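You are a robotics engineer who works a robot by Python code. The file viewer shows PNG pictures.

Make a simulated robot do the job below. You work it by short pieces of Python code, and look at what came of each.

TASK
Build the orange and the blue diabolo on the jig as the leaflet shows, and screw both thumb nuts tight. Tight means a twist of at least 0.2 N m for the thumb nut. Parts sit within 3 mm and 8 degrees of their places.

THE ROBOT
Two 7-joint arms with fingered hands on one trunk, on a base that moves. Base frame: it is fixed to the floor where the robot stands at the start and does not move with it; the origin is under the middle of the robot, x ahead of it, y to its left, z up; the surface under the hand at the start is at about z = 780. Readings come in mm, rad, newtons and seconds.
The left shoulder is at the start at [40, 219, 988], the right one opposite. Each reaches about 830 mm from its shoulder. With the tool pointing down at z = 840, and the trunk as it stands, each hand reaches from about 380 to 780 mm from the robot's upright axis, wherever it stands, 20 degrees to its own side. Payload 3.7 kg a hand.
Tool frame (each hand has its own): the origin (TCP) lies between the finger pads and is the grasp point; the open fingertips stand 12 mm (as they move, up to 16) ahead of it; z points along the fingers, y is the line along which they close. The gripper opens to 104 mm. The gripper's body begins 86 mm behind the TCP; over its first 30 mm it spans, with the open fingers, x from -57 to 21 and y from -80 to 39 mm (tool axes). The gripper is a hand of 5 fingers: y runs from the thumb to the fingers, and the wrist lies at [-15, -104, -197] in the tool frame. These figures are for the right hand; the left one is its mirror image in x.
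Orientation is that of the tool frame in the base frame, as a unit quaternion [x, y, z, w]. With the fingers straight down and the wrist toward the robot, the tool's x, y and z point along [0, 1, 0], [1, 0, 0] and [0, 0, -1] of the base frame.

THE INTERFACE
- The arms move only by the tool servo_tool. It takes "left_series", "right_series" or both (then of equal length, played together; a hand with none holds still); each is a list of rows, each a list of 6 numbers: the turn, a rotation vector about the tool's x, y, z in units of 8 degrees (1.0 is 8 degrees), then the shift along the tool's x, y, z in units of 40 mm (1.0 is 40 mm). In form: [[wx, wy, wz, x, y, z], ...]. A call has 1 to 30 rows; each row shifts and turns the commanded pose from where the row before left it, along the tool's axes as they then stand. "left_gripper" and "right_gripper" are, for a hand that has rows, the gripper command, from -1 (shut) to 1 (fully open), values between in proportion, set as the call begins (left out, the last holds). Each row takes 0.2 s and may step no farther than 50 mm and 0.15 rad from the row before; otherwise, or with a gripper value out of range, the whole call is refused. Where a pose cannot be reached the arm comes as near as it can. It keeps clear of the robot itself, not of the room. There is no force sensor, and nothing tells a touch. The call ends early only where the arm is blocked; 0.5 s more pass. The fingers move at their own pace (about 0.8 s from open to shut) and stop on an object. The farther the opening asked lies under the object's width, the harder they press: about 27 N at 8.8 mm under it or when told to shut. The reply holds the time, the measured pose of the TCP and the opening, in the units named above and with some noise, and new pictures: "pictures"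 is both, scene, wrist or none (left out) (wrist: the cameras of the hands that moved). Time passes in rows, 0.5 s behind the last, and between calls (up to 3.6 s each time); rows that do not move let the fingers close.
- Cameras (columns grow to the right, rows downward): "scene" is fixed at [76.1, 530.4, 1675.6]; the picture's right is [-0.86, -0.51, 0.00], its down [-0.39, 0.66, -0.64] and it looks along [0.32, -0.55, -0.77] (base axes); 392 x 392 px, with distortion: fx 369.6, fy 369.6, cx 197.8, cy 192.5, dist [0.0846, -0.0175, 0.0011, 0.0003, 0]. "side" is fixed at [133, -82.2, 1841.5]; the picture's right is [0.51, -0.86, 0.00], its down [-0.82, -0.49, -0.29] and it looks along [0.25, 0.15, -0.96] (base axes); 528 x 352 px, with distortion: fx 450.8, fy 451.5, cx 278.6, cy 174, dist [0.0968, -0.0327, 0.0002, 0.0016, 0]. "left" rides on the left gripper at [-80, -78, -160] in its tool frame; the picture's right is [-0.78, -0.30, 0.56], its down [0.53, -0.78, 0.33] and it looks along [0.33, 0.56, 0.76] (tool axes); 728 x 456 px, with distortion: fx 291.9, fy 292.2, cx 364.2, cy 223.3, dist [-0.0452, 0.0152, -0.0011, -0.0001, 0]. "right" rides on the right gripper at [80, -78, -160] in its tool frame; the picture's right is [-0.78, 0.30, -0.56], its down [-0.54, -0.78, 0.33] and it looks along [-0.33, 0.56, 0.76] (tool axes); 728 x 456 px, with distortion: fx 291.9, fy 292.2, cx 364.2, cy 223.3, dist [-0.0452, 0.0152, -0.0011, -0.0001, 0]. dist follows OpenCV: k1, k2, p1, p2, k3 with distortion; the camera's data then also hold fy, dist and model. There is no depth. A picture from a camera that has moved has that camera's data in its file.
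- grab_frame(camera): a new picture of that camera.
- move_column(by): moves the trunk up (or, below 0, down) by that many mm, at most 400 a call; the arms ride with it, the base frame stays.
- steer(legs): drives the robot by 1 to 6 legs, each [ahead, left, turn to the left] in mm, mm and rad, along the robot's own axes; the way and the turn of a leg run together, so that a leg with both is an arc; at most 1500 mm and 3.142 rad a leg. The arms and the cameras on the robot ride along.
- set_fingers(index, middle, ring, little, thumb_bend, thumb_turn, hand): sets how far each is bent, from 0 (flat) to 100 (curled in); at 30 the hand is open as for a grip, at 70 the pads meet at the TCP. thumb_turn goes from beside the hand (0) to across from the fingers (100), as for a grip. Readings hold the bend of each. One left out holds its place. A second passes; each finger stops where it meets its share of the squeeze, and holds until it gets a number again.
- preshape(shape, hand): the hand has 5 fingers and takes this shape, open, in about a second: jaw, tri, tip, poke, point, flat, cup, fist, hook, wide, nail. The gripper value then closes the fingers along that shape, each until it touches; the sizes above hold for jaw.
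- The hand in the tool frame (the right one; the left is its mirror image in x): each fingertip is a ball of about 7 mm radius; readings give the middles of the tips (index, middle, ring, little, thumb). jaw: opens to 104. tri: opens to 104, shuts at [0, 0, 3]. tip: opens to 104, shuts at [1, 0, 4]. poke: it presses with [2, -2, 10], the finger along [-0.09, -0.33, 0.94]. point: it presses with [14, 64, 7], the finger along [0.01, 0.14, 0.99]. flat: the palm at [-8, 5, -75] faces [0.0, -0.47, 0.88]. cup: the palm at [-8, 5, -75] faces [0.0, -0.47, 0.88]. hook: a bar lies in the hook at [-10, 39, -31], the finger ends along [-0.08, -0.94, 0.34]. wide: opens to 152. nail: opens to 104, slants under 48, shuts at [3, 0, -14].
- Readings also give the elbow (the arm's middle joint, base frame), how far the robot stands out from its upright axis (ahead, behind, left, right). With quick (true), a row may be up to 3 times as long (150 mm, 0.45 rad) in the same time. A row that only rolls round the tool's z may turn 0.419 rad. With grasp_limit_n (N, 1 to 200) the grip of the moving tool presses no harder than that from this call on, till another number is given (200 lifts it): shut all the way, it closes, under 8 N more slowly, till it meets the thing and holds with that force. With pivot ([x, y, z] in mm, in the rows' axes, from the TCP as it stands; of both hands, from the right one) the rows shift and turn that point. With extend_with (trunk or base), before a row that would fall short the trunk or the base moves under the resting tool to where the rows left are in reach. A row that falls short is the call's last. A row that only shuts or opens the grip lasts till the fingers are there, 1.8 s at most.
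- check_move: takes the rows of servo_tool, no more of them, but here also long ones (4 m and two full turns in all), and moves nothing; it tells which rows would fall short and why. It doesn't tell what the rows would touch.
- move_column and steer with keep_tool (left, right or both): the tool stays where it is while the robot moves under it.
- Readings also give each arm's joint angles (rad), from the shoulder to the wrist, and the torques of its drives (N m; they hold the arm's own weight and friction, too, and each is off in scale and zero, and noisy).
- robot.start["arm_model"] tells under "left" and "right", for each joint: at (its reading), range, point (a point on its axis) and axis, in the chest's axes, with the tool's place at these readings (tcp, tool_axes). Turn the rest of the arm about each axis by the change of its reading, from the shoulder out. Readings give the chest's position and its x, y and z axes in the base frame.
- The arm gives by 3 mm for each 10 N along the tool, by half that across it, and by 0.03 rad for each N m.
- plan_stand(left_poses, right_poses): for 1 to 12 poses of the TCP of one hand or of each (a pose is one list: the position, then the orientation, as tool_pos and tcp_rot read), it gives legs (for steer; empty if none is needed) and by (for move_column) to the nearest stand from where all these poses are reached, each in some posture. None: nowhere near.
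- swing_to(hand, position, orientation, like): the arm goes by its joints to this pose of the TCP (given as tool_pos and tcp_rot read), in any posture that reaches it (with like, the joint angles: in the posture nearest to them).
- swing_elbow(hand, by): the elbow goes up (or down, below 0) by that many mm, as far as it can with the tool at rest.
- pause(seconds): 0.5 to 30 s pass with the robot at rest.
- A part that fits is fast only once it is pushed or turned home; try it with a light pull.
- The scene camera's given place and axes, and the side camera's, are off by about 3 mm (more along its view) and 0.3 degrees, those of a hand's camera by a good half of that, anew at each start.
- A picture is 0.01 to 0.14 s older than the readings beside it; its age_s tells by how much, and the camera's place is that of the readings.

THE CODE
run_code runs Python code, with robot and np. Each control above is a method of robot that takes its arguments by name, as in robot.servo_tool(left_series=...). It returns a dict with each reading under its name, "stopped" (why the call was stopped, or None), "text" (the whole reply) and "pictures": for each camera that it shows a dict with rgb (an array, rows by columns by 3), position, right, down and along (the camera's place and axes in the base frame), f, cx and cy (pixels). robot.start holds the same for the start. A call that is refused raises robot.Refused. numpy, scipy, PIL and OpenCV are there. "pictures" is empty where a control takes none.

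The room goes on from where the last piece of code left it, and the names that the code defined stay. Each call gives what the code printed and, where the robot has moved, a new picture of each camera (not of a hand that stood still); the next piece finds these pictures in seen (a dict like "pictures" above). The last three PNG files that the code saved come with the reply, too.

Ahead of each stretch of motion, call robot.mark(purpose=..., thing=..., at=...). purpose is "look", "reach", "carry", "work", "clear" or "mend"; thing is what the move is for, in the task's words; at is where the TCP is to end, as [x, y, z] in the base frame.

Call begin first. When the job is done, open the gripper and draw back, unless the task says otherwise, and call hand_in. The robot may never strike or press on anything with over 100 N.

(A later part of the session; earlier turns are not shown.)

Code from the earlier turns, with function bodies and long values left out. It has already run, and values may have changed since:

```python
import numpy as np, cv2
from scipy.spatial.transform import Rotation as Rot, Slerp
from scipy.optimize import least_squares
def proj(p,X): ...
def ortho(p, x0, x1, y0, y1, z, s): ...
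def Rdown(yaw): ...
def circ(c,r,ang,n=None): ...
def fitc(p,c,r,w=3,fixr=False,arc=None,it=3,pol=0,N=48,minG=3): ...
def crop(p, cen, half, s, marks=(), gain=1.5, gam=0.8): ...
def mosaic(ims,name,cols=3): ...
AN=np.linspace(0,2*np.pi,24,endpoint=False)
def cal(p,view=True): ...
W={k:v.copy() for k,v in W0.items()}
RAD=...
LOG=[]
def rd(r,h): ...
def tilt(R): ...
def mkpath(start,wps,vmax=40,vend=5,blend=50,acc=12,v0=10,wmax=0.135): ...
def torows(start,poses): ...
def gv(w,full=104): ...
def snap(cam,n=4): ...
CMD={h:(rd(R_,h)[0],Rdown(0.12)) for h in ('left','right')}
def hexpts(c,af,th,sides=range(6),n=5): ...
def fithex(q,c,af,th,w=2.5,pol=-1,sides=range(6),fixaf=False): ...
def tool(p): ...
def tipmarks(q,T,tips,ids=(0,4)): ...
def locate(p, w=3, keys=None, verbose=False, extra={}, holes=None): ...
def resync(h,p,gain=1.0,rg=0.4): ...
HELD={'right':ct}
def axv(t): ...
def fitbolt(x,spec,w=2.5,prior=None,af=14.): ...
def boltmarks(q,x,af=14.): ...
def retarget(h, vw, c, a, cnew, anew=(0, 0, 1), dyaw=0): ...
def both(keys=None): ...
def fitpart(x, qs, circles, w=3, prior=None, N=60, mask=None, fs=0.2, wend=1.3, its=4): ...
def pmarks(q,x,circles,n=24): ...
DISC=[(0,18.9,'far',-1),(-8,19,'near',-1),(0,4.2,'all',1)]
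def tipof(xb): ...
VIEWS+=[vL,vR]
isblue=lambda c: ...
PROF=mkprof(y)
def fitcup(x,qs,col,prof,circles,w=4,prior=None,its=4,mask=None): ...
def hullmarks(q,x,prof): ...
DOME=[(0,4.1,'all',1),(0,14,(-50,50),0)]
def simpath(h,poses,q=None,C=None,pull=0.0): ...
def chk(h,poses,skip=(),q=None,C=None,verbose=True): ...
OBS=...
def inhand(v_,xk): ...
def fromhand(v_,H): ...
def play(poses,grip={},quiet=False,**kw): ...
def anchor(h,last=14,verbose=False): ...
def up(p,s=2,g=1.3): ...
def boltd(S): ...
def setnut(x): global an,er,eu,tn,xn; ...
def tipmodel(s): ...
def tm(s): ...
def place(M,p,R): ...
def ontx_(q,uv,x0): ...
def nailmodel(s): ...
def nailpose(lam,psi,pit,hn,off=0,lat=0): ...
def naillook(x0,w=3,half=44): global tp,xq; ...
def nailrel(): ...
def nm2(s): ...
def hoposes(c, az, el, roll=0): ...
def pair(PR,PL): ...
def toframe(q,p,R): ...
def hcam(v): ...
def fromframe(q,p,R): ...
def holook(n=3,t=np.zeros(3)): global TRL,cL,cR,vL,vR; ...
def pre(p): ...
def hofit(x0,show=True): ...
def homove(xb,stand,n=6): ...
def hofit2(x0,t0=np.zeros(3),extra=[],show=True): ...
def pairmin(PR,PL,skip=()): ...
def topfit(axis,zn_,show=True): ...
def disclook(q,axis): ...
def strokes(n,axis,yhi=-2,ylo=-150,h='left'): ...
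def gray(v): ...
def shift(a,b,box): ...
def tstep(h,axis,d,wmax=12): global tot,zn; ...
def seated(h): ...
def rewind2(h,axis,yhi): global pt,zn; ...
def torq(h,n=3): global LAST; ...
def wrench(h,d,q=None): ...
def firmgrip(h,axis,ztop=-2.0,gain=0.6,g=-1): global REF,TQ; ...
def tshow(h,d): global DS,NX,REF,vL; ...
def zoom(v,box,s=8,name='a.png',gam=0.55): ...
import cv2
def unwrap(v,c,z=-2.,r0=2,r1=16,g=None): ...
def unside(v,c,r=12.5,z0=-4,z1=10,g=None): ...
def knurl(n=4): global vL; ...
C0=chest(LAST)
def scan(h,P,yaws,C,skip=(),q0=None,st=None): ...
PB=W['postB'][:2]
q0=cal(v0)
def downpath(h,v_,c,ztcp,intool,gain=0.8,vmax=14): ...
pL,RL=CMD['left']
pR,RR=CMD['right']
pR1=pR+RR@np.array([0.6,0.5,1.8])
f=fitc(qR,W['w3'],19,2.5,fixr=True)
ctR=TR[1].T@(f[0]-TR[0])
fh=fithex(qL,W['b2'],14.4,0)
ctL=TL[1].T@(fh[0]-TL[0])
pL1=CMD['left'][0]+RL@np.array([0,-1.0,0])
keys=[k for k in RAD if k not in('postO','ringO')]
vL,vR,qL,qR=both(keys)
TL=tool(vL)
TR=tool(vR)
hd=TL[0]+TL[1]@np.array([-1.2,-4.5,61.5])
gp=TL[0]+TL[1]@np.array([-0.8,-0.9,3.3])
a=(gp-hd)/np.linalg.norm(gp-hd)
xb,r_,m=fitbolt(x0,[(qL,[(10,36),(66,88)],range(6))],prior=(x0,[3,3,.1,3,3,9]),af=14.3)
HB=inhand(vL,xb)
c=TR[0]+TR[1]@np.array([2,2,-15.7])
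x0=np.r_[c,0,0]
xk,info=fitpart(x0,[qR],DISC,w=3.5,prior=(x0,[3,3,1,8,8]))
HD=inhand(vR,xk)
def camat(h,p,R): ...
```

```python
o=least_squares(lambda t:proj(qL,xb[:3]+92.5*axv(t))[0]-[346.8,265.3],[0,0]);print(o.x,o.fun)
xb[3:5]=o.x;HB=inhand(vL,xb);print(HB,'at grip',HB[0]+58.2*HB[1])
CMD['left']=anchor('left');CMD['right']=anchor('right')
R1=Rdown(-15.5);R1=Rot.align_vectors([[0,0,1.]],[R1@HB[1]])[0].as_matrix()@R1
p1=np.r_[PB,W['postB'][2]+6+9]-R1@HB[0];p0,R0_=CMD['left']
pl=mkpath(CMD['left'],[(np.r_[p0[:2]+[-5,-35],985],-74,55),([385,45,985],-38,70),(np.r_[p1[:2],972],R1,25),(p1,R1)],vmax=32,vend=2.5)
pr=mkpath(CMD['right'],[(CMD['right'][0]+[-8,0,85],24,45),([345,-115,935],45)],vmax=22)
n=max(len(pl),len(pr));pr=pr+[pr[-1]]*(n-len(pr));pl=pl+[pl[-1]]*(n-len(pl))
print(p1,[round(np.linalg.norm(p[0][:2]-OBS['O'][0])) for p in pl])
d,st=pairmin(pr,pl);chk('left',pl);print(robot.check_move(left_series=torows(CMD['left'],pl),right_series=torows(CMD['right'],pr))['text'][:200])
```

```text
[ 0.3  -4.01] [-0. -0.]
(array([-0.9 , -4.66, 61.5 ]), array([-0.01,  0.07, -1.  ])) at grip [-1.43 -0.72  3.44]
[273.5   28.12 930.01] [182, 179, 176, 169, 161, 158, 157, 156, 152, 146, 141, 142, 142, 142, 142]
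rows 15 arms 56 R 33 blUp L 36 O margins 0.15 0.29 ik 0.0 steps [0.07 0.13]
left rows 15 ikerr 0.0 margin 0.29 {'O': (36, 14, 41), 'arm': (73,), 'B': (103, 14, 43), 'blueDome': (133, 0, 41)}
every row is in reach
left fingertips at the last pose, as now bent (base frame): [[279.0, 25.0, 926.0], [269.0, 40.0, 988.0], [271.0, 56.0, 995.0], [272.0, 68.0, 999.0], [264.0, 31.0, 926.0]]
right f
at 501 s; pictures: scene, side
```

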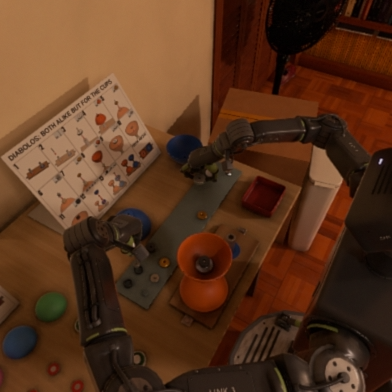

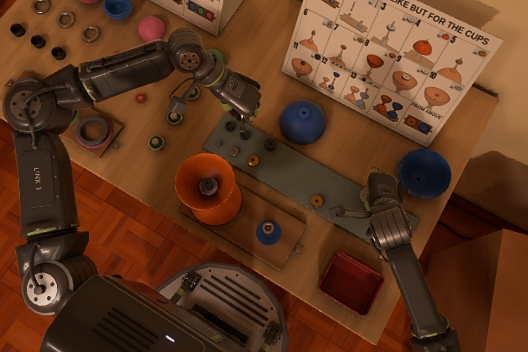

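```python
play({'left':pl,'right':pr})
def boltcheck(HB,show=True,w=2.5):
    global vL,vR,qL,qR
    vL,vR,qL,qR=both(keys);print(list(vL['obs']),list(vR['obs']),'tcp',tool(vL)[0],'cmd',CMD['left'][0])
    x0=np.r_[fromhand(vL,HB),1.0]
    x,r_,m=fitbolt(x0,[(qR,[(8,42)],[]),(qL,[(12,34),(70,86)],[0,1,2,3,4,5])],w=w,prior=(x0,[2,2,.7,3,3,9]),af=14.3)
    print('bolt',x,r_,m,'bottom off',x[:3]-6*axv(x[3:5])-W['postB'],'in hand',inhand(vL,x))
    if show: mosaic([crop(q,proj(q,x[:3]+[0,0,20])[0],45,9,boltmarks(q,x,14.3)+[proj(q,circ(W['postB'],12.5,AN)),proj(q,hexpts(W['postB'],14.5,1.5)[0])],2) for q in (qR,qL)],'a.png')
    return x
x=boltcheck(HB)
```

```text
left pos [271.5  29.8 929.9] yaw -15.6 tilt [ 3.81 -1.42] err [-2.    1.68 -0.11] w 0.0 q [ 2.62  0.23 -1.96  2.23  1.6  -0.96  1.75]
   tips [[-0.9, 6.5, 3.7], [9.0, -3.2, -53.6], [25.1, -5.7, -62.1], [35.8, -7.0, -67.5], [-0.8, -9.2, 3.4]] bend [68.0, 98.0, 99.0, 100.0, 70.0, 100.0]
right pos [ 344.2 -116.2  934.9] yaw 45.1 tilt [-0.02  0.26] err [-0.8 -1.2 -0.1] w 36.8 q [ 1.47  1.02 -0.92  2.1  -1.51  1.46 -2.85]
   tips [[2.1, 27.2, -14.3], [-8.7, -4.8, -53.8], [-25.1, -6.7, -61.7], [-36.0, -7.5, -67.0], [2.3, -23.0, -14.6]] bend [65.0, 97.0, 99.0, 100.0, 49.0, 100.0]
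['cf2', 'sp2', 'ringB'] ['cf2', 'sp2', 'ringB', 'cd1', 'nut1'] tcp [272.91  28.8  929.69] cmd [273.5   28.12 930.01]
bolt [273.94  26.91 868.28  -2.12  -0.3    6.29] 2.925156516545105 0.14968696690979044 bottom off [1.52 0.1  8.93] in hand (array([-1.34, -2.7 , 61.37]), array([-0.02,  0.03, -1.  ]))
at 505 s; pictures: scene, right, left, side, a.png
```

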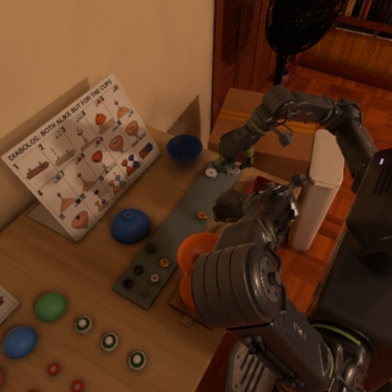

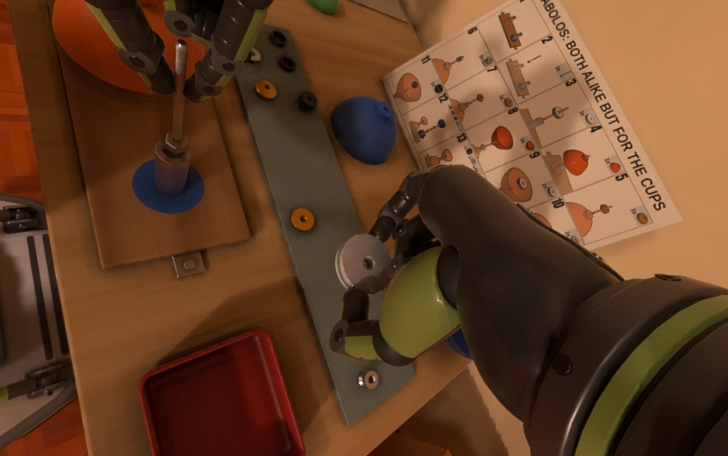

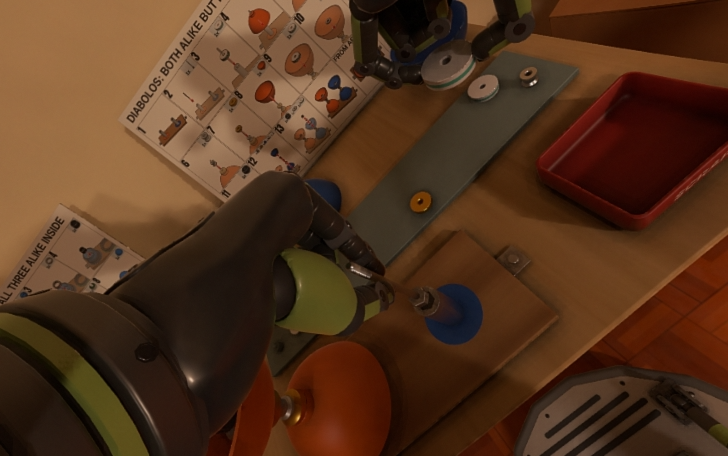

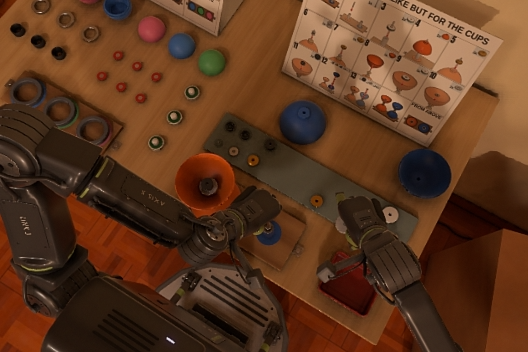

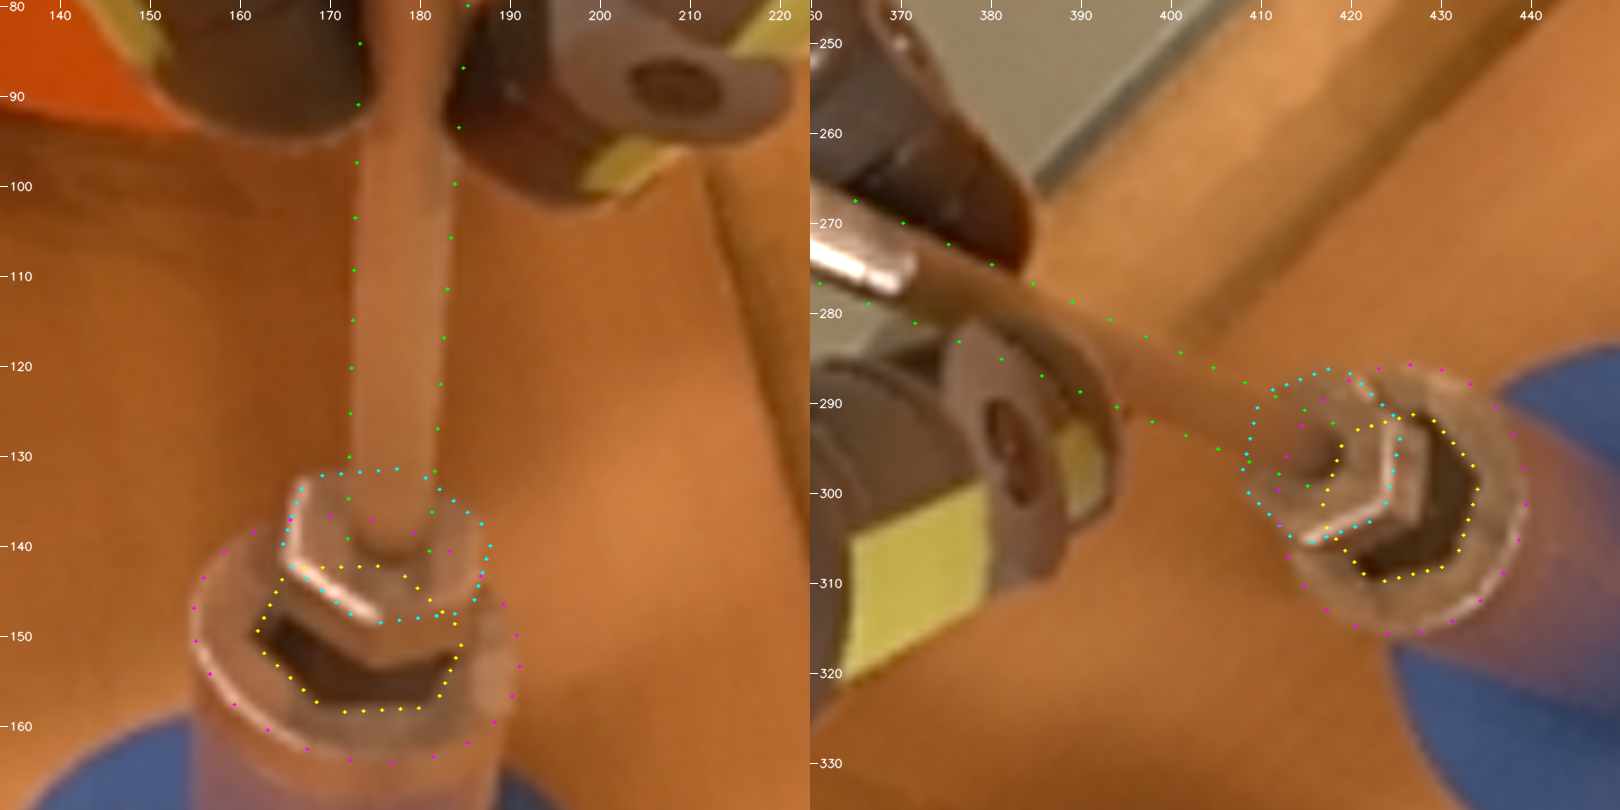

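```python
resync('left',vL,0.6,0.0)
p1,R1=retarget('left',vL,x[:3],axv(x[3:5]),np.r_[PB,W['postB'][2]+6+3],dyaw=-5)
print(p1-CMD['left'][0])
HB=inhand(vL,x)
play({'left':mkpath(CMD['left'],[(p1,R1)],vmax=12,v0=3,vend=3,wmax=0.045)})
x=boltcheck(HB)
```

```text
[ 1.16  0.13 -5.94]
left pos [274.6  29.2 923.9] yaw -20.3 tilt [ 1.31 -1.88] err [0.29 0.54 0.03] w 0.0 q [ 2.57  0.27 -1.96  2.23  1.59 -0.91  1.65]
   tips [[-0.9, 6.5, 3.7], [9.0, -3.2, -53.6], [25.1, -5.7, -62.1], [35.8, -7.0, -67.5], [-0.8, -9.2, 3.4]] bend [68.0, 98.0, 99.0, 100.0, 70.0, 100.0]
['cf2', 'sp2', 'ringB'] ['sp2', 'ringB', 'cd1', 'nut1'] tcp [274.67  30.29 922.89] cmd [274.31  28.66 923.87]
bolt [273.05  27.32 862.09   0.38   0.94   9.19] 2.8742059979259436 0.14036632738810523 bottom off [0.37 0.39 2.74] in hand (array([-1.95, -2.66, 60.8 ]), array([-0.01,  0.04, -1.  ]))
at 506 s; pictures: scene, left, side, a.png
```

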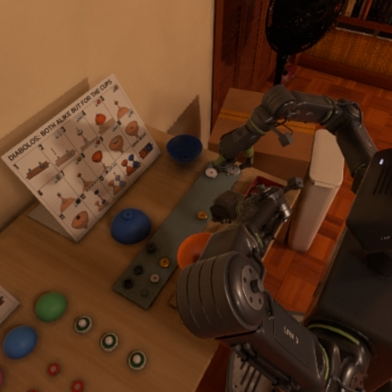

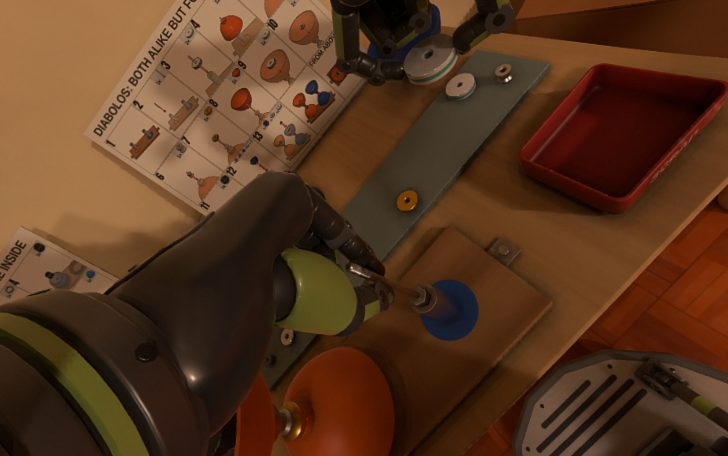

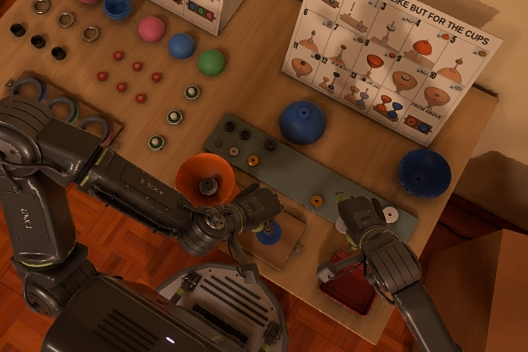

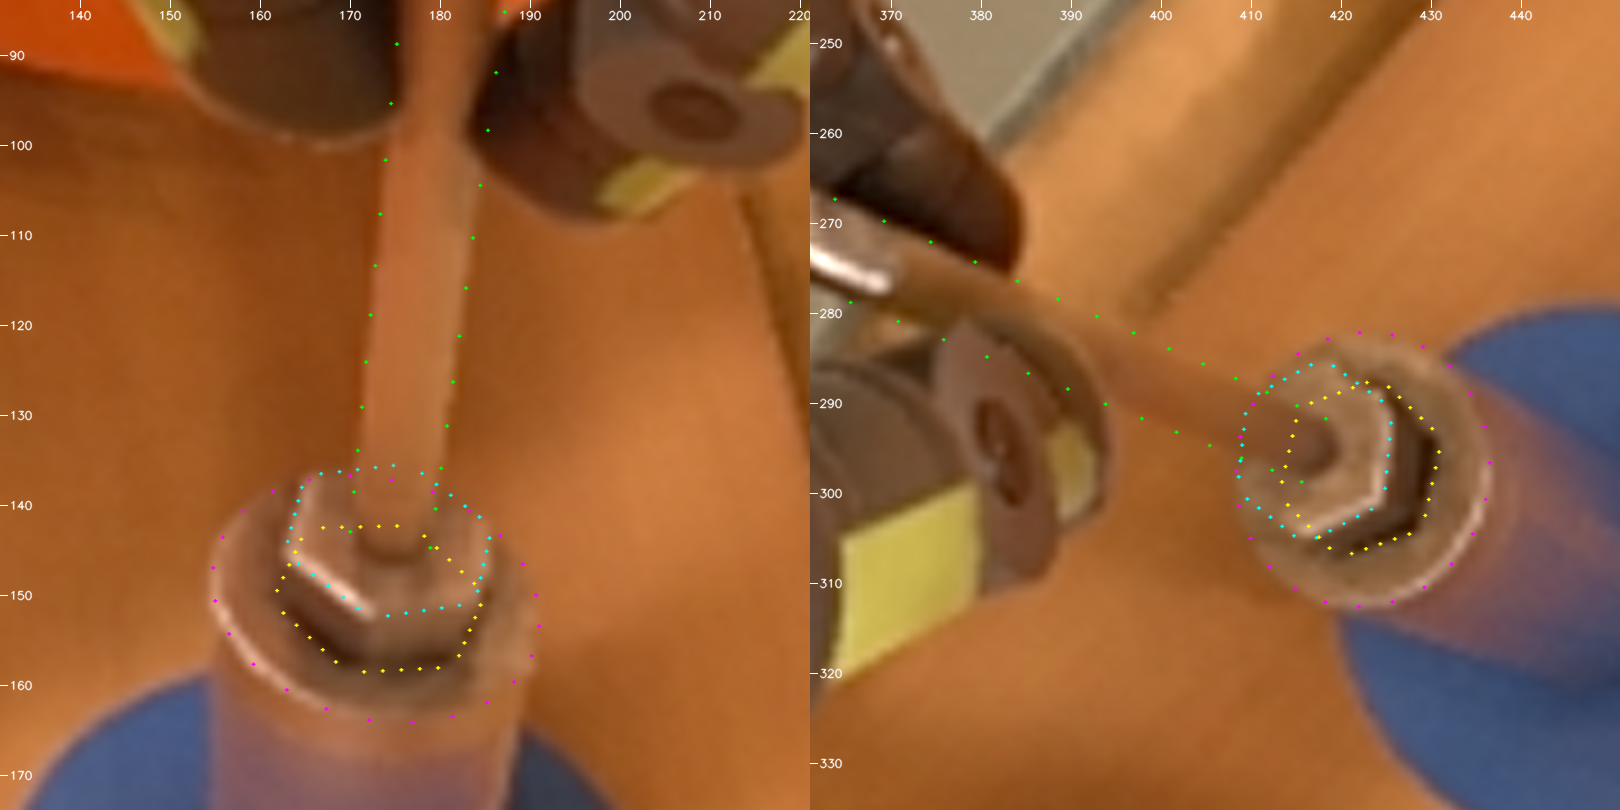

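```python
def hexview(q,c,th,af,s=18,half=16):
    im=ortho(q,c[0]-half,c[0]+half,c[1]-half,c[1]+half,c[2],s);im=np.ascontiguousarray((np.clip(im/255*2.2,0,1)*255).astype(np.uint8))
    for P in hexpts([0,0,0],af,th)[0]: cv2.circle(im,(int(half*s-P[1]*s),int(half*s-P[0]*s)),2,(0,255,0),-1)
    return im
for q in (qR,qL):
    for th0 in (0,10): print(fithex(q,x[:3],13.8,th0,w=1.5,pol=0))
vs=[v for v in VIEWS if v['cam'] in('left','right')]
for v in vs:
    q=cal(v);uv=proj(q,W['postB'])[0]
    if 20<uv[0]<700 and 20<uv[1]<430:
        try:
            o=fithex(q,W['postB'],14.4,0,pol=1)
            if o[3]<.15 and o[4]>25: print(v['cam'],uv.round(),o)
        except Exception as e: pass
mosaic([hexview(qR,x[:3],x[5],14),hexview(qL,x[:3],x[5],14),hexview(q0,W['postB'],1.5,14.4)],'a.png')
```

```text
(array([273.05,  27.2 , 862.09]), np.float64(14.49049569758145), np.float64(9.04670213288874), np.float64(0.14790627016334223), np.int64(26))
(array([273.05,  27.2 , 862.09]), np.float64(14.490191479725736), np.float64(8.940206580078268), np.float64(0.15167255407839658), np.int64(26))
(array([273.25,  27.21, 862.09]), np.float64(14.544234473762272), np.float64(9.371561370690685), np.float64(0.15502825495042605), np.int64(24))
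(array([273.21,  27.21, 862.09]), np.float64(14.489106853530428), np.float64(8.67914371756999), np.float64(0.17019447234808363), np.int64(25))
right [ 69. 297.] (array([272.56,  26.87, 853.35]), np.float64(14.347637624035094), np.float64(0.18390736304254426), np.float64(0.08362248426603738), np.int64(30))
left [512. 163.] (array([272.72,  26.79, 853.35]), np.float64(14.389320452882636), np.float64(-0.13376251466623604), np.float64(0.08118025082174228), np.int64(30))
right [206. 311.] (array([272.56,  26.82, 853.35]), np.float64(14.35121565728363), np.float64(0.20460671442093567), np.float64(0.09807741281128793), np.int64(30))
left [574.  53.] (array([272.55,  26.71, 853.35]), np.float64(14.193276035814753), np.float64(-0.10222384552063106), np.float64(0.10448792757744324), np.int64(30))
right [201. 314.] (array([272.58,  26.8 , 853.35]), np.float64(14.317999505442163), np.float64(0.28720349150719404), np.float64(0.08645243823727336), np.int64(30))
at 506 s; pictures: a.png
```

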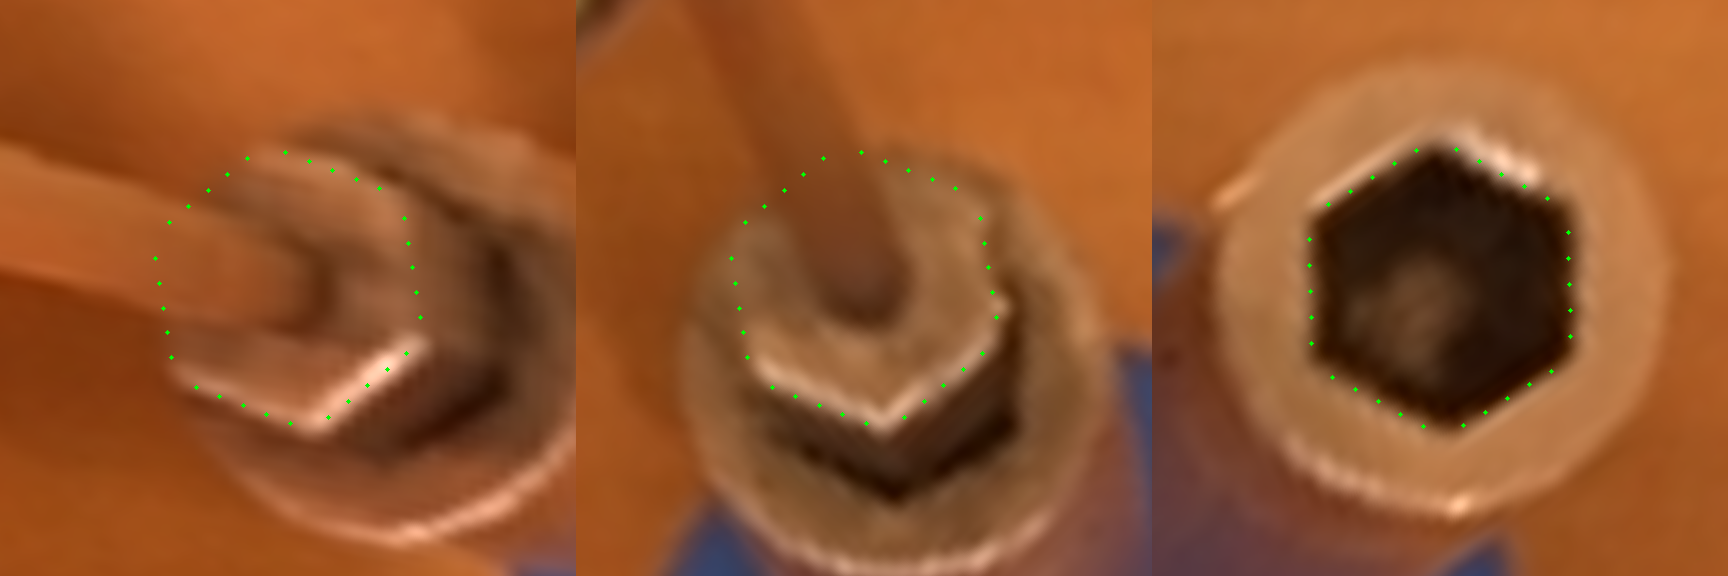

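```python
resync('left',vL,0.4,0.0)
p1,R1=retarget('left',vL,x[:3],axv(x[3:5]*0.6),np.r_[PB,W['postB'][2]+6+2.0],dyaw=-9.5)
print(p1-CMD['left'][0])
HB=inhand(vL,x)
play({'left':mkpath(CMD['left'],[(p1,R1)],vmax=12,v0=5,vend=5,wmax=0.07)})
x=boltcheck(HB,w=2)
```

```text
[-0.29 -1.35 -0.71]
left pos [272.6  28.4 921.8] yaw -30.1 tilt [ 1.29 -1.77] err [-1.57  0.43 -0.97] w 0.0 q [ 2.52  0.33 -1.96  2.24  1.57 -0.85  1.47]
   tips [[-0.9, 6.5, 3.7], [9.1, -4.0, -52.9], [25.0, -5.4, -60.3], [35.8, -7.0, -67.5], [0.0, -8.9, 3.7]] bend [68.0, 97.0, 99.0, 100.0, 70.0, 100.0]
['cf2', 'sp2', 'ringB', 'nut1'] ['sp2', 'ringB', 'cd1', 'nut1'] tcp [273.93  28.5  922.22] cmd [274.17  27.97 922.77]
bolt [272.28  27.2  861.47   0.62  -0.19  -5.52] 2.8956200694453806 0.1524105835502538 bottom off [-0.43  0.39  2.12] in hand (array([-1.35, -3.04, 60.7 ]), array([-0.01,  0.05, -1.  ]))
at 507 s; pictures: scene, left, side, a.png
```

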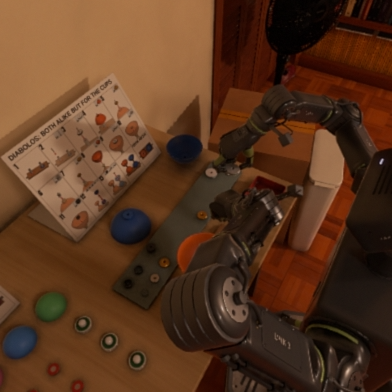

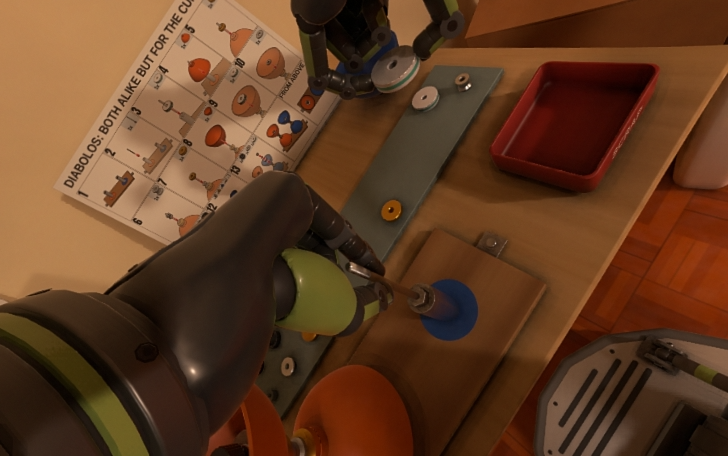

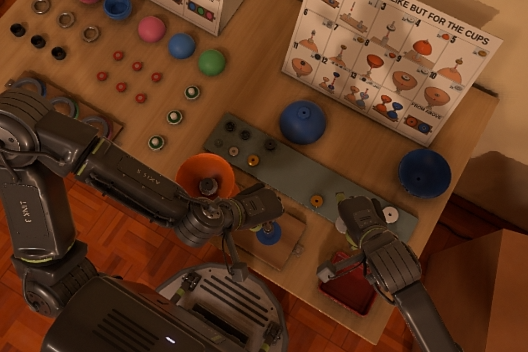

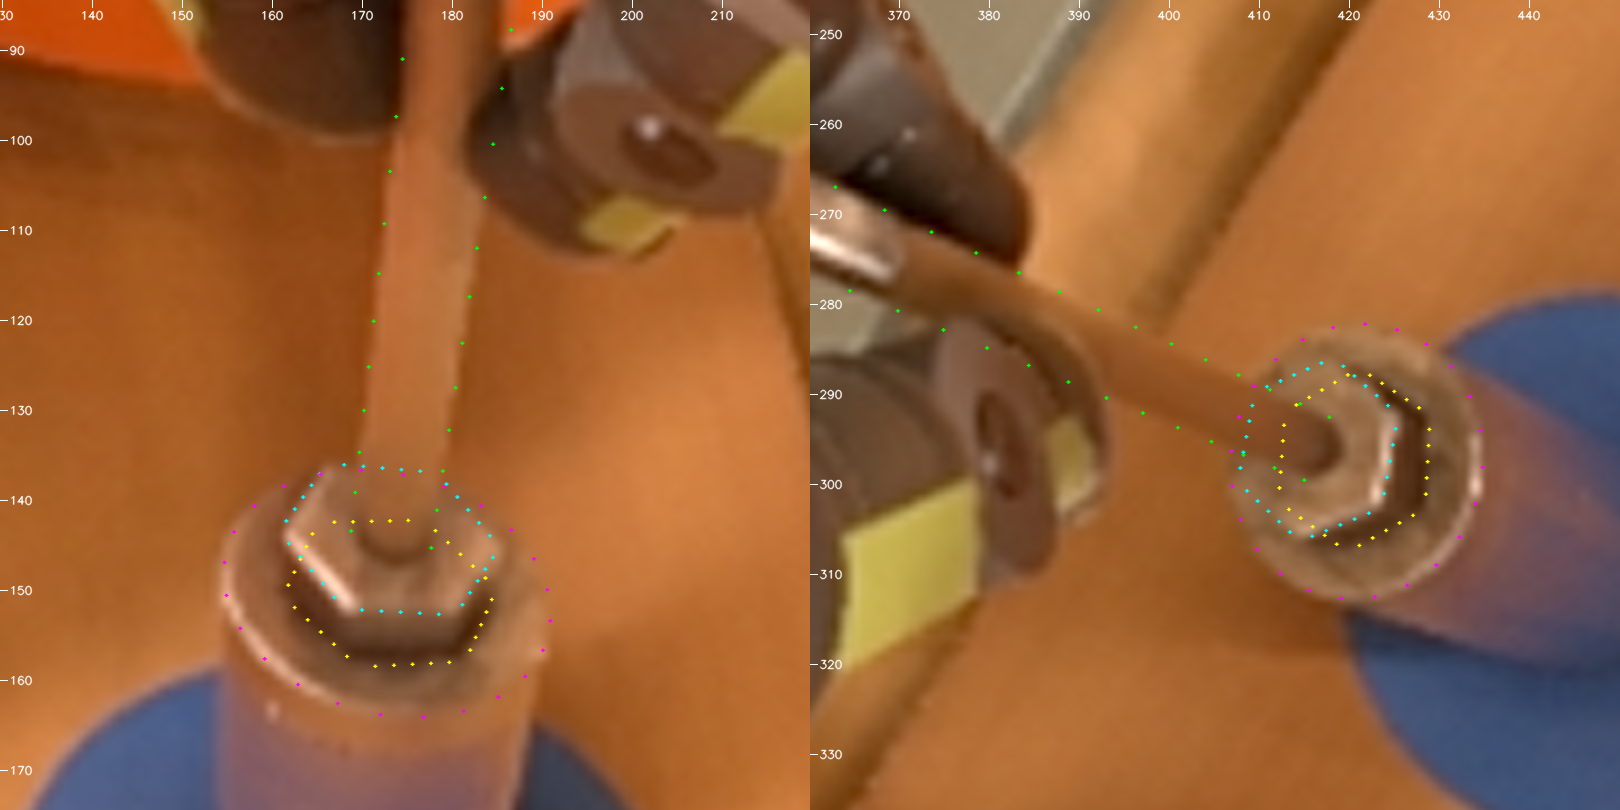

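```python
p1,R1=retarget('left',vL,x[:3],np.array([0,0,1.]),np.r_[PB,x[2]],dyaw=4.5)
print(p1-CMD['left'][0]);p1=p1+np.r_[0.5*(tool(vL)[0]-CMD['left'][0])[:2],0]*[1,0,0]
HB=inhand(vL,x)
play({'left':[(p1-[0,0,z],R1) for z in (0.3,1.2,2.6,4.2,6.2,8.4)]})
x=boltcheck(HB,w=2)
```

```text
[ 0.26 -0.24 -0.  ]
left pos [274.7  26.5 914.6] yaw -25.7 tilt [ 1.45 -1.66] err [ 0.39 -1.23  0.23] w 0.3 q [ 2.55  0.28 -1.98  2.24  1.55 -0.86  1.58]
   tips [[-0.9, 6.5, 3.7], [9.1, -4.0, -52.9], [25.0, -5.4, -60.3], [35.8, -7.0, -67.5], [0.0, -8.9, 3.7]] bend [68.0, 97.0, 99.0, 100.0, 69.0, 100.0]
['sp2', 'postB', 'ringB', 'nut1'] ['sp2', 'postB', 'ringB', 'cd1', 'nut1'] tcp [273.99  26.76 914.96] cmd [274.31  27.73 914.37]
bolt [272.71  26.6  854.69   0.6   -1.1    0.25] 2.896464536610449 0.1877391238638599 bottom off [ 0.   -0.12 -4.66] in hand (array([ 0.04, -3.13, 60.2 ]), array([-0.03,  0.05, -1.  ]))
at 509 s; pictures: scene, left, side, a.png
```

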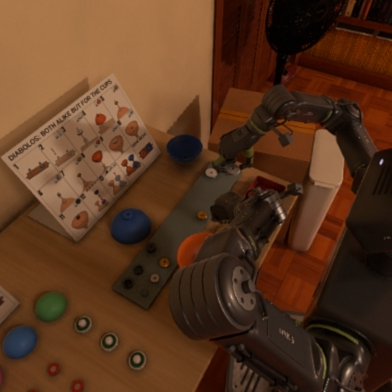

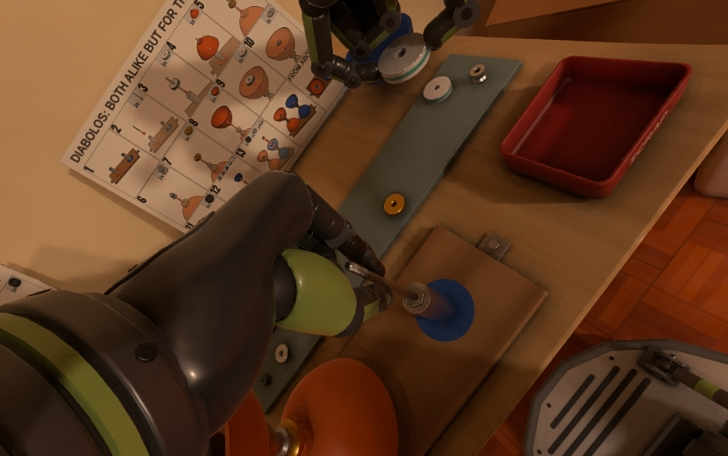

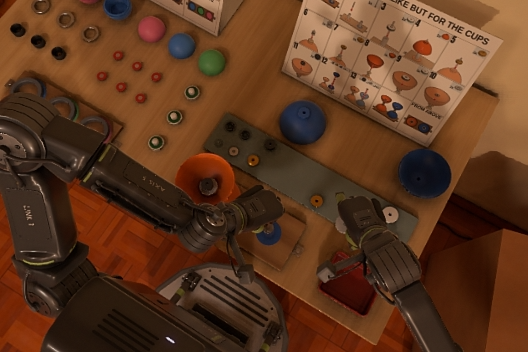

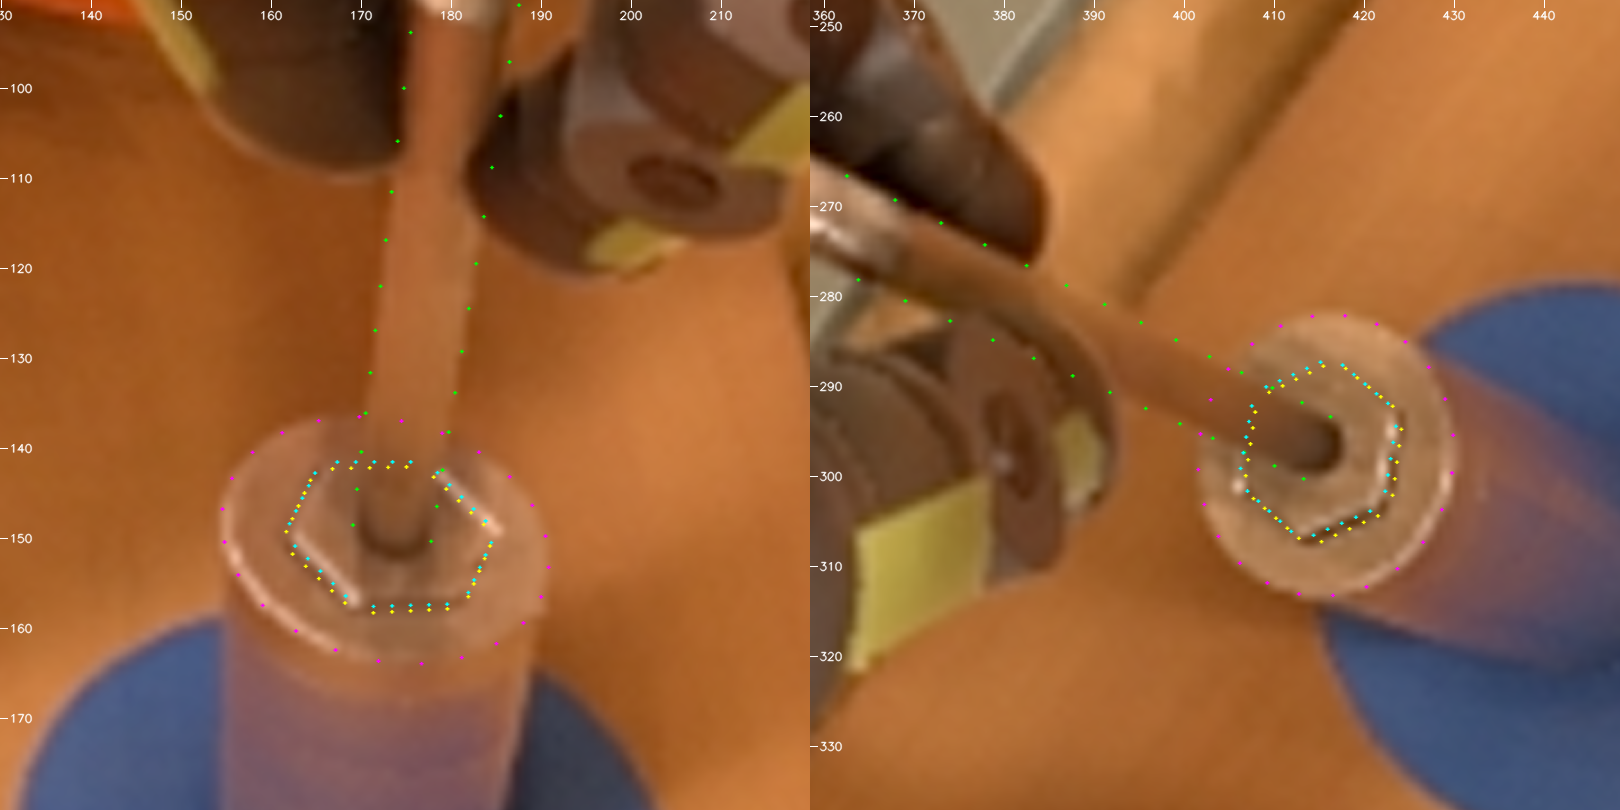

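```python
x0=fromhand(vR,HD);xk,info=fitpart(x0,[qR,qL],DISC,w=3,prior=(x0,[3,3,3,5,5]));HD=inhand(vR,xk);print('disc',xk,info,HD)
im_d=[crop(q,proj(q,xk[:3])[0],36,8,pmarks(q,xk,DISC),1.8) for q in(qR,qL)]
OBS['B']=(PB,'bolt')
CMD['left']=anchor('left');p0,Rl=CMD['left']
Pd=np.r_[W['blueDome'][:2],872]-Rdown(-30)@[-0.2,-0.6,0]
pl=[(p0,Rl)]*2+mkpath((p0,Rl),[(p0+[0,0,72],Rl,22),(np.r_[Pd[:2]-[25,6],975],-30,70),(Pd,-30)],vmax=38,vend=3)
w_,sim=chk('left',pl[4:],q=simpath('left',pl[:4])[-1][0]);print([p[0].round().tolist() for p in pl[:7]])
assert min(v[0] for v in w_.values())>12
robot.mark(purpose='reach',thing='blue cup, dome up',at=[559,98,843])
play({'left':pl},{'left':gv(46)})
keys=[k for k in RAD if k not in('postO','ringO')]
vL,vR,qL,qR=both(keys);print(list(vL['obs']),list(vR['obs']));T=tool(vL);f=fitc(qL,W['blueDome'],14);print(T[0],f,T[1].T@(f[0]-T[0]))
vbolt=vR
xb0=np.r_[PB,854.5,0,0,0];xb,r_,m=fitbolt(xb0,[(qR,[(10,88)],[])],prior=(xb0,[.2,.2,.1,.5,.5,9]));print(xb,r_,m,tipof(xb))
mosaic(im_d+[crop(qR,proj(qR,xb[:3]+[0,0,50])[0],60,4.8,boltmarks(qR,xb),2),crop(qL,(385,285),60,4.8,tipmarks(qL,T,vL['tips'])+[proj(qL,circ(f[0],14,AN))],1.8)],'a.png',2)
```

```text
disc [ 344.46 -111.33  951.06   -1.9    -0.47] [(0, 0, 18.9, 21, 0.23, 0.33), (0, -8, 19, 24, -0.02, 0.09), (0, 0, 4.2, 12, 0.04, 0.21), (1, 0, 18.9, 30, -0.04, 0.11), (1, -8, 19, 33, 0.0, 0.1), (1, 0, 4.2, 14, 0.42, 0.5)] (array([  3.76,   2.22, -16.24]), array([ 0.02, -0.03, -1.  ]))
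left rows 13 ikerr 0.0 margin 0.40 {'O': (53, 2, 40), 'blueDome': (57, 12, 43), 'B': (69, 1, 40), 'arm': (75,)}
[[274.0, 27.0, 915.0], [274.0, 27.0, 915.0], [274.0, 27.0, 930.0], [274.0, 27.0, 956.0], [286.0, 30.0, 985.0], [321.0, 38.0, 985.0], [356.0, 47.0, 983.0]]
left pos [561.   99.2 871.8] yaw -30.0 tilt [0.26 0.02] err [ 1.35  0.95 -0.2 ] w 45.0 q [ 1.97  0.32 -2.    1.25  1.78 -0.81  0.4 ]
   tips [[0.1, 29.4, 4.7], [8.3, -3.9, -47.0], [25.6, -6.3, -54.9], [36.5, -8.3, -62.7], [0.0, -31.5, 2.2]] bend [52.0, 93.0, 95.0, 97.0, 53.0, 100.0]
['nut1'] ['sw2', 'sp2', 'postB', 'ringB', 'cd1', 'nut1']
[560.97  99.59 871.11] (array([558.92,  98.53, 841.17]), np.float64(13.944698525548032), np.float64(0.10667122682895153), 47) [-2.06 -1.17 29.94]
[272.59  26.85 854.5    0.19   0.09   0.  ] 2.923851354278212 0.13199359167780653 [272.89  26.99 947.  ]
at 514 s; pictures: scene, left, side, a.png
```

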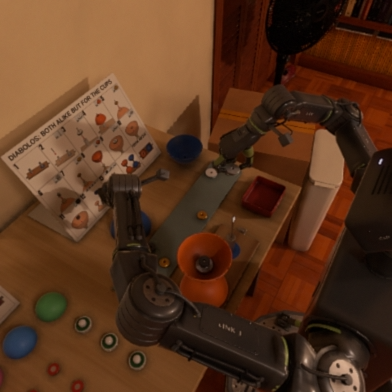

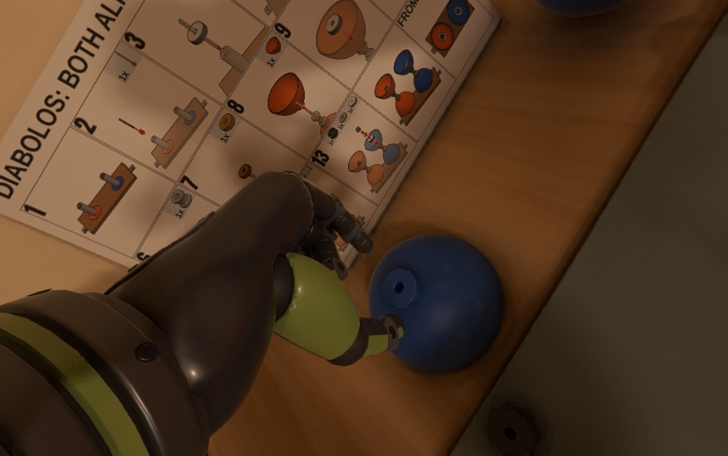

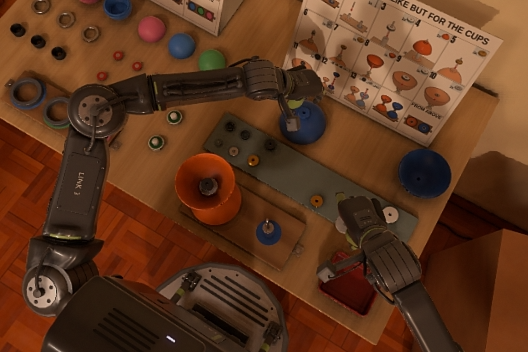

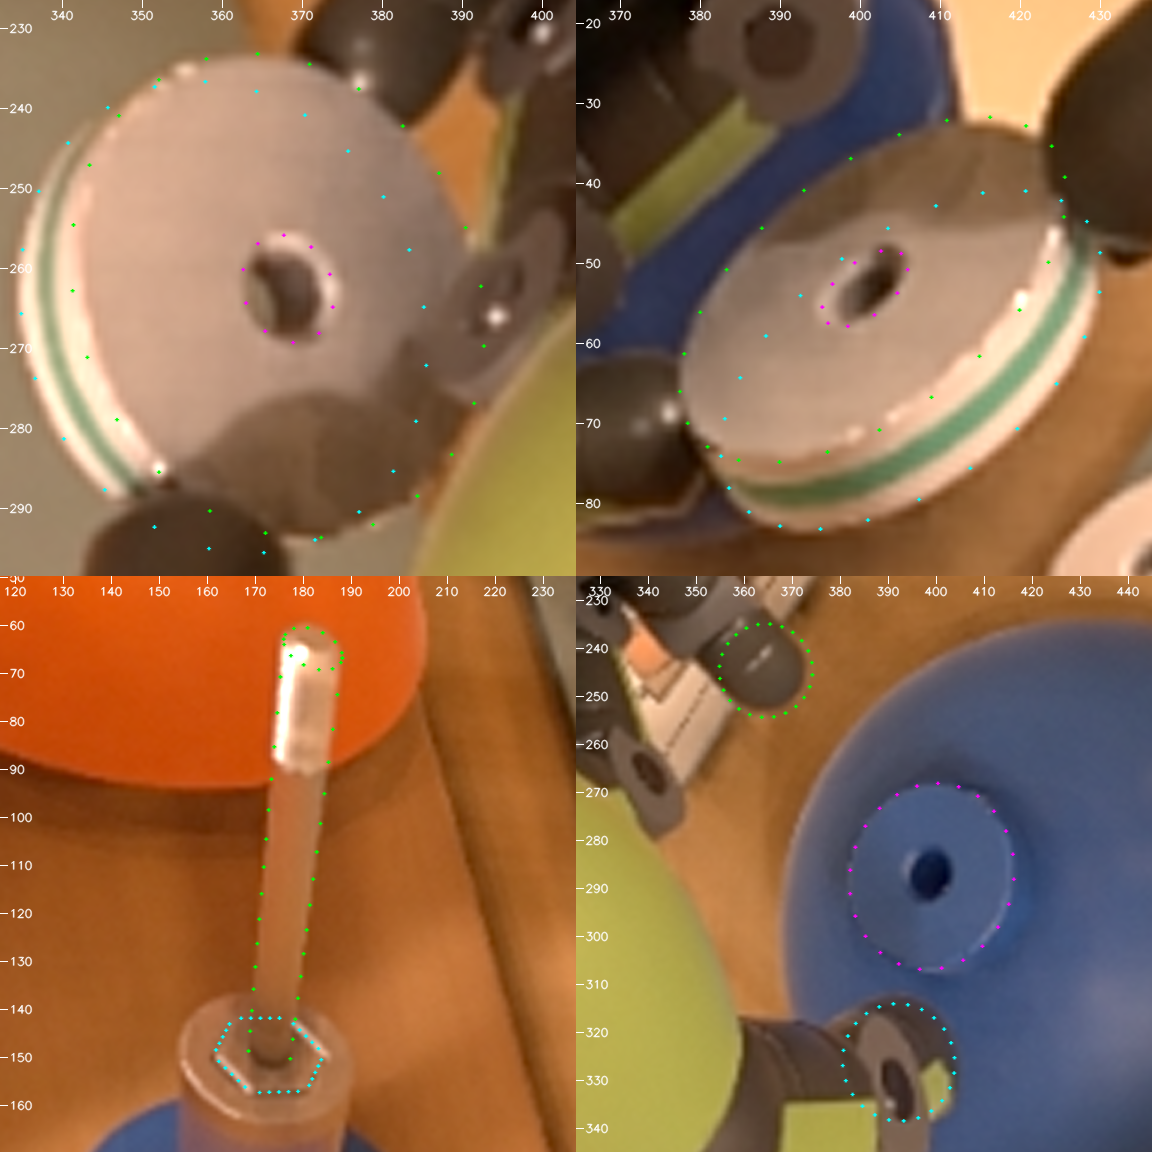

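```python
TIP=np.array([272.8,26.95,947.]);AXB=TIP[:2].copy()
cdome=f[0].copy()
play({'left':downpath('left',vL,cdome,842.5,[-0.2,-0.6])})
vL=snap('left');locate(vL,keys=keys,verbose=True);qL=cal(vL);T=tool(vL);f=fitc(qL,W['blueDome'],14);ct=T[1].T@(f[0]-T[0]);print(f,T[0],tilt(T[1]),ct)
mosaic([crop(qL,(385,285),60,6,tipmarks(qL,T,vL['tips'])+[proj(qL,circ(f[0],14,AN))],2.2)],'a.png')
print([(round(l['time_s']),l['left_width'],l['left_fingertips'][0],l['left_fingertips'][4],rd(l,'left')[0].round(1).tolist()) for l in LOG[:40] if 15<l['left_width']<30][:3],HELD)
```

```text
left pos [559.5  97.7 841.6] yaw -30.0 tilt [0.3  0.17] err [-0.04 -0.71 -0.9 ] w 45.0 q [ 1.93  0.32 -2.03  1.28  1.73 -0.76  0.45]
   tips [[0.1, 29.4, 4.7], [8.3, -3.9, -47.0], [25.6, -6.3, -54.9], [36.5, -8.3, -62.7], [0.0, -31.5, 2.2]] bend [52.0, 93.0, 95.0, 97.0, 53.0, 100.0]
(array([558.57,  97.  , 841.17]), np.float64(13.909765739561715), np.float64(0.29264147554070286), 45) [559.32  96.07 841.62] [0.07 0.16] [ 0.42 -1.11  0.45]
[(6, 28.0, [-0.6, 23.4, 3.1], [-0.3, -23.3, 3.3], [449.8, 247.9, 932.2]), (7, 28.0, [-0.6, 23.4, 3.1], [-0.3, -23.3, 3.3], [452.8, 250.6, 857.2]), (33, 21.8, [0.0, 16.2, 4.4], [0.0, -21.8, 2.9], [571.3, 271.8, 843.3])] {'right': array([  0.81,   0.46, -13.1 ]), 'left': array([ 2.43, -2.21,  1.86])}
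at 515 s; pictures: scene, left, side, a.png
```

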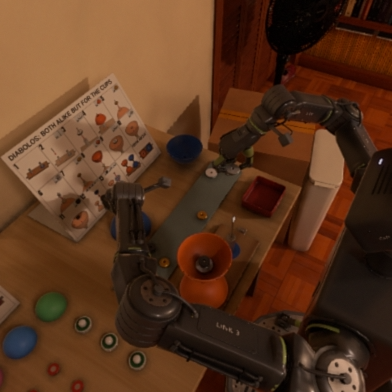

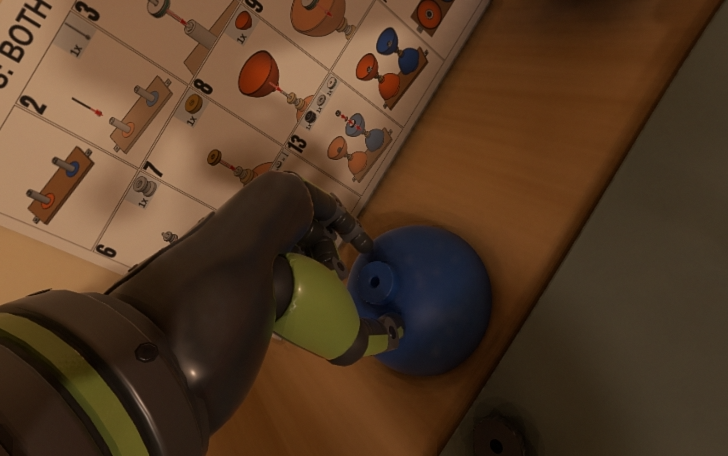

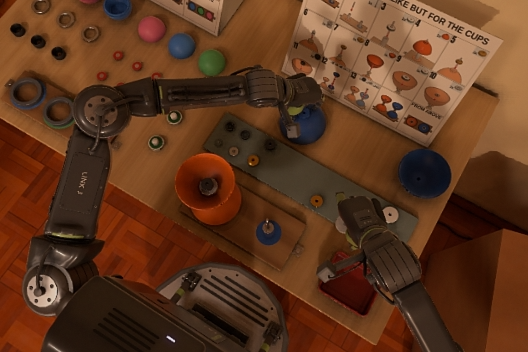

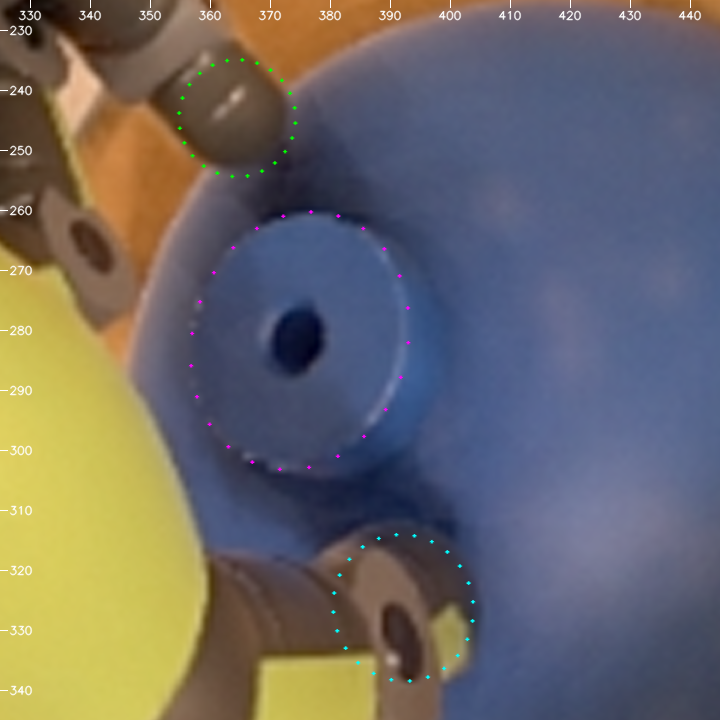

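```python
p0,Rl=CMD['left'];p1=p0+Rl@np.array([0.4,0.9,0.2])
play({'left':[(p1,Rl)]*4},{'left':-1},grasp_limit_n=10)
vg=snap('left')
robot.mark(purpose='carry',thing='blue cup, dome up, toward the blue post',at=[425,105,1010])
play({'left':[(p1+[0,0,z],Rl) for z in (3,9,17,25,31,34)]})
del RAD['blueDome'];keys=[k for k in RAD if k not in('postO','ringO')];del OBS['blueDome']
vL=snap('left');locate(vL,keys=keys,verbose=True);qL=cal(vL);T=tool(vL)
x0=np.r_[T[0]+T[1]@[0,-2,1.0],0,0]
xc,info=fitcup(x0,[qL],isblue,PROF,[(0,4.0,'all',1),(0,14,(-50,50),0)],w=5,prior=(x0,[3,3,1,6,6]));HC=inhand(vL,xc);print(xc,info,HC)
mosaic([crop(cal(vg),(410,300),90,4.5,[],2.2),crop(qL,(410,300),90,4.5,hullmarks(qL,xc,PROF)+pmarks(qL,xc,DOME),2.2)],'a.png')
```

```text
left pos [561.   96.2 843.5] yaw -30.0 tilt [0.36 0.07] err [ 0.48 -2.1   1.2 ] w 17.3 q [ 1.93  0.32 -2.02  1.27  1.73 -0.76  0.45]
   tips [[0.1, 15.4, 5.1], [8.3, -3.9, -47.0], [25.6, -6.3, -54.9], [36.5, -8.3, -62.7], [-0.5, -23.6, 3.9]] bend [61.0, 93.0, 95.0, 97.0, 59.0, 100.0]
left pos [560.6  99.  876.5] yaw -30.0 tilt [0.3  0.17] err [0.08 0.7  0.2 ] w 18.7 q [ 1.98  0.32 -2.    1.25  1.79 -0.82  0.4 ]
   tips [[0.4, 14.9, 3.7], [8.0, -2.2, -59.8], [25.9, -6.0, -65.4], [36.8, -6.0, -70.1], [0.1, -21.2, 3.5]] bend [62.0, 100.0, 100.0, 100.0, 60.0, 100.0]
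locate left [-0.69  0.8  -0.15 -2.41 -1.37  2.41] {'nut1': 0.12}
[559.93 100.64 873.83   1.7   -0.51] [(74, 0.01, 0.11), (0, 4.0, (11, -0.56, 0.87)), (0, 14, (22, 0.03, 0.21))] (array([ 1.29, -1.69,  2.2 ]), array([ 0.01,  0.03, -1.  ]))
at 518 s; pictures: scene, left, side, a.png
```

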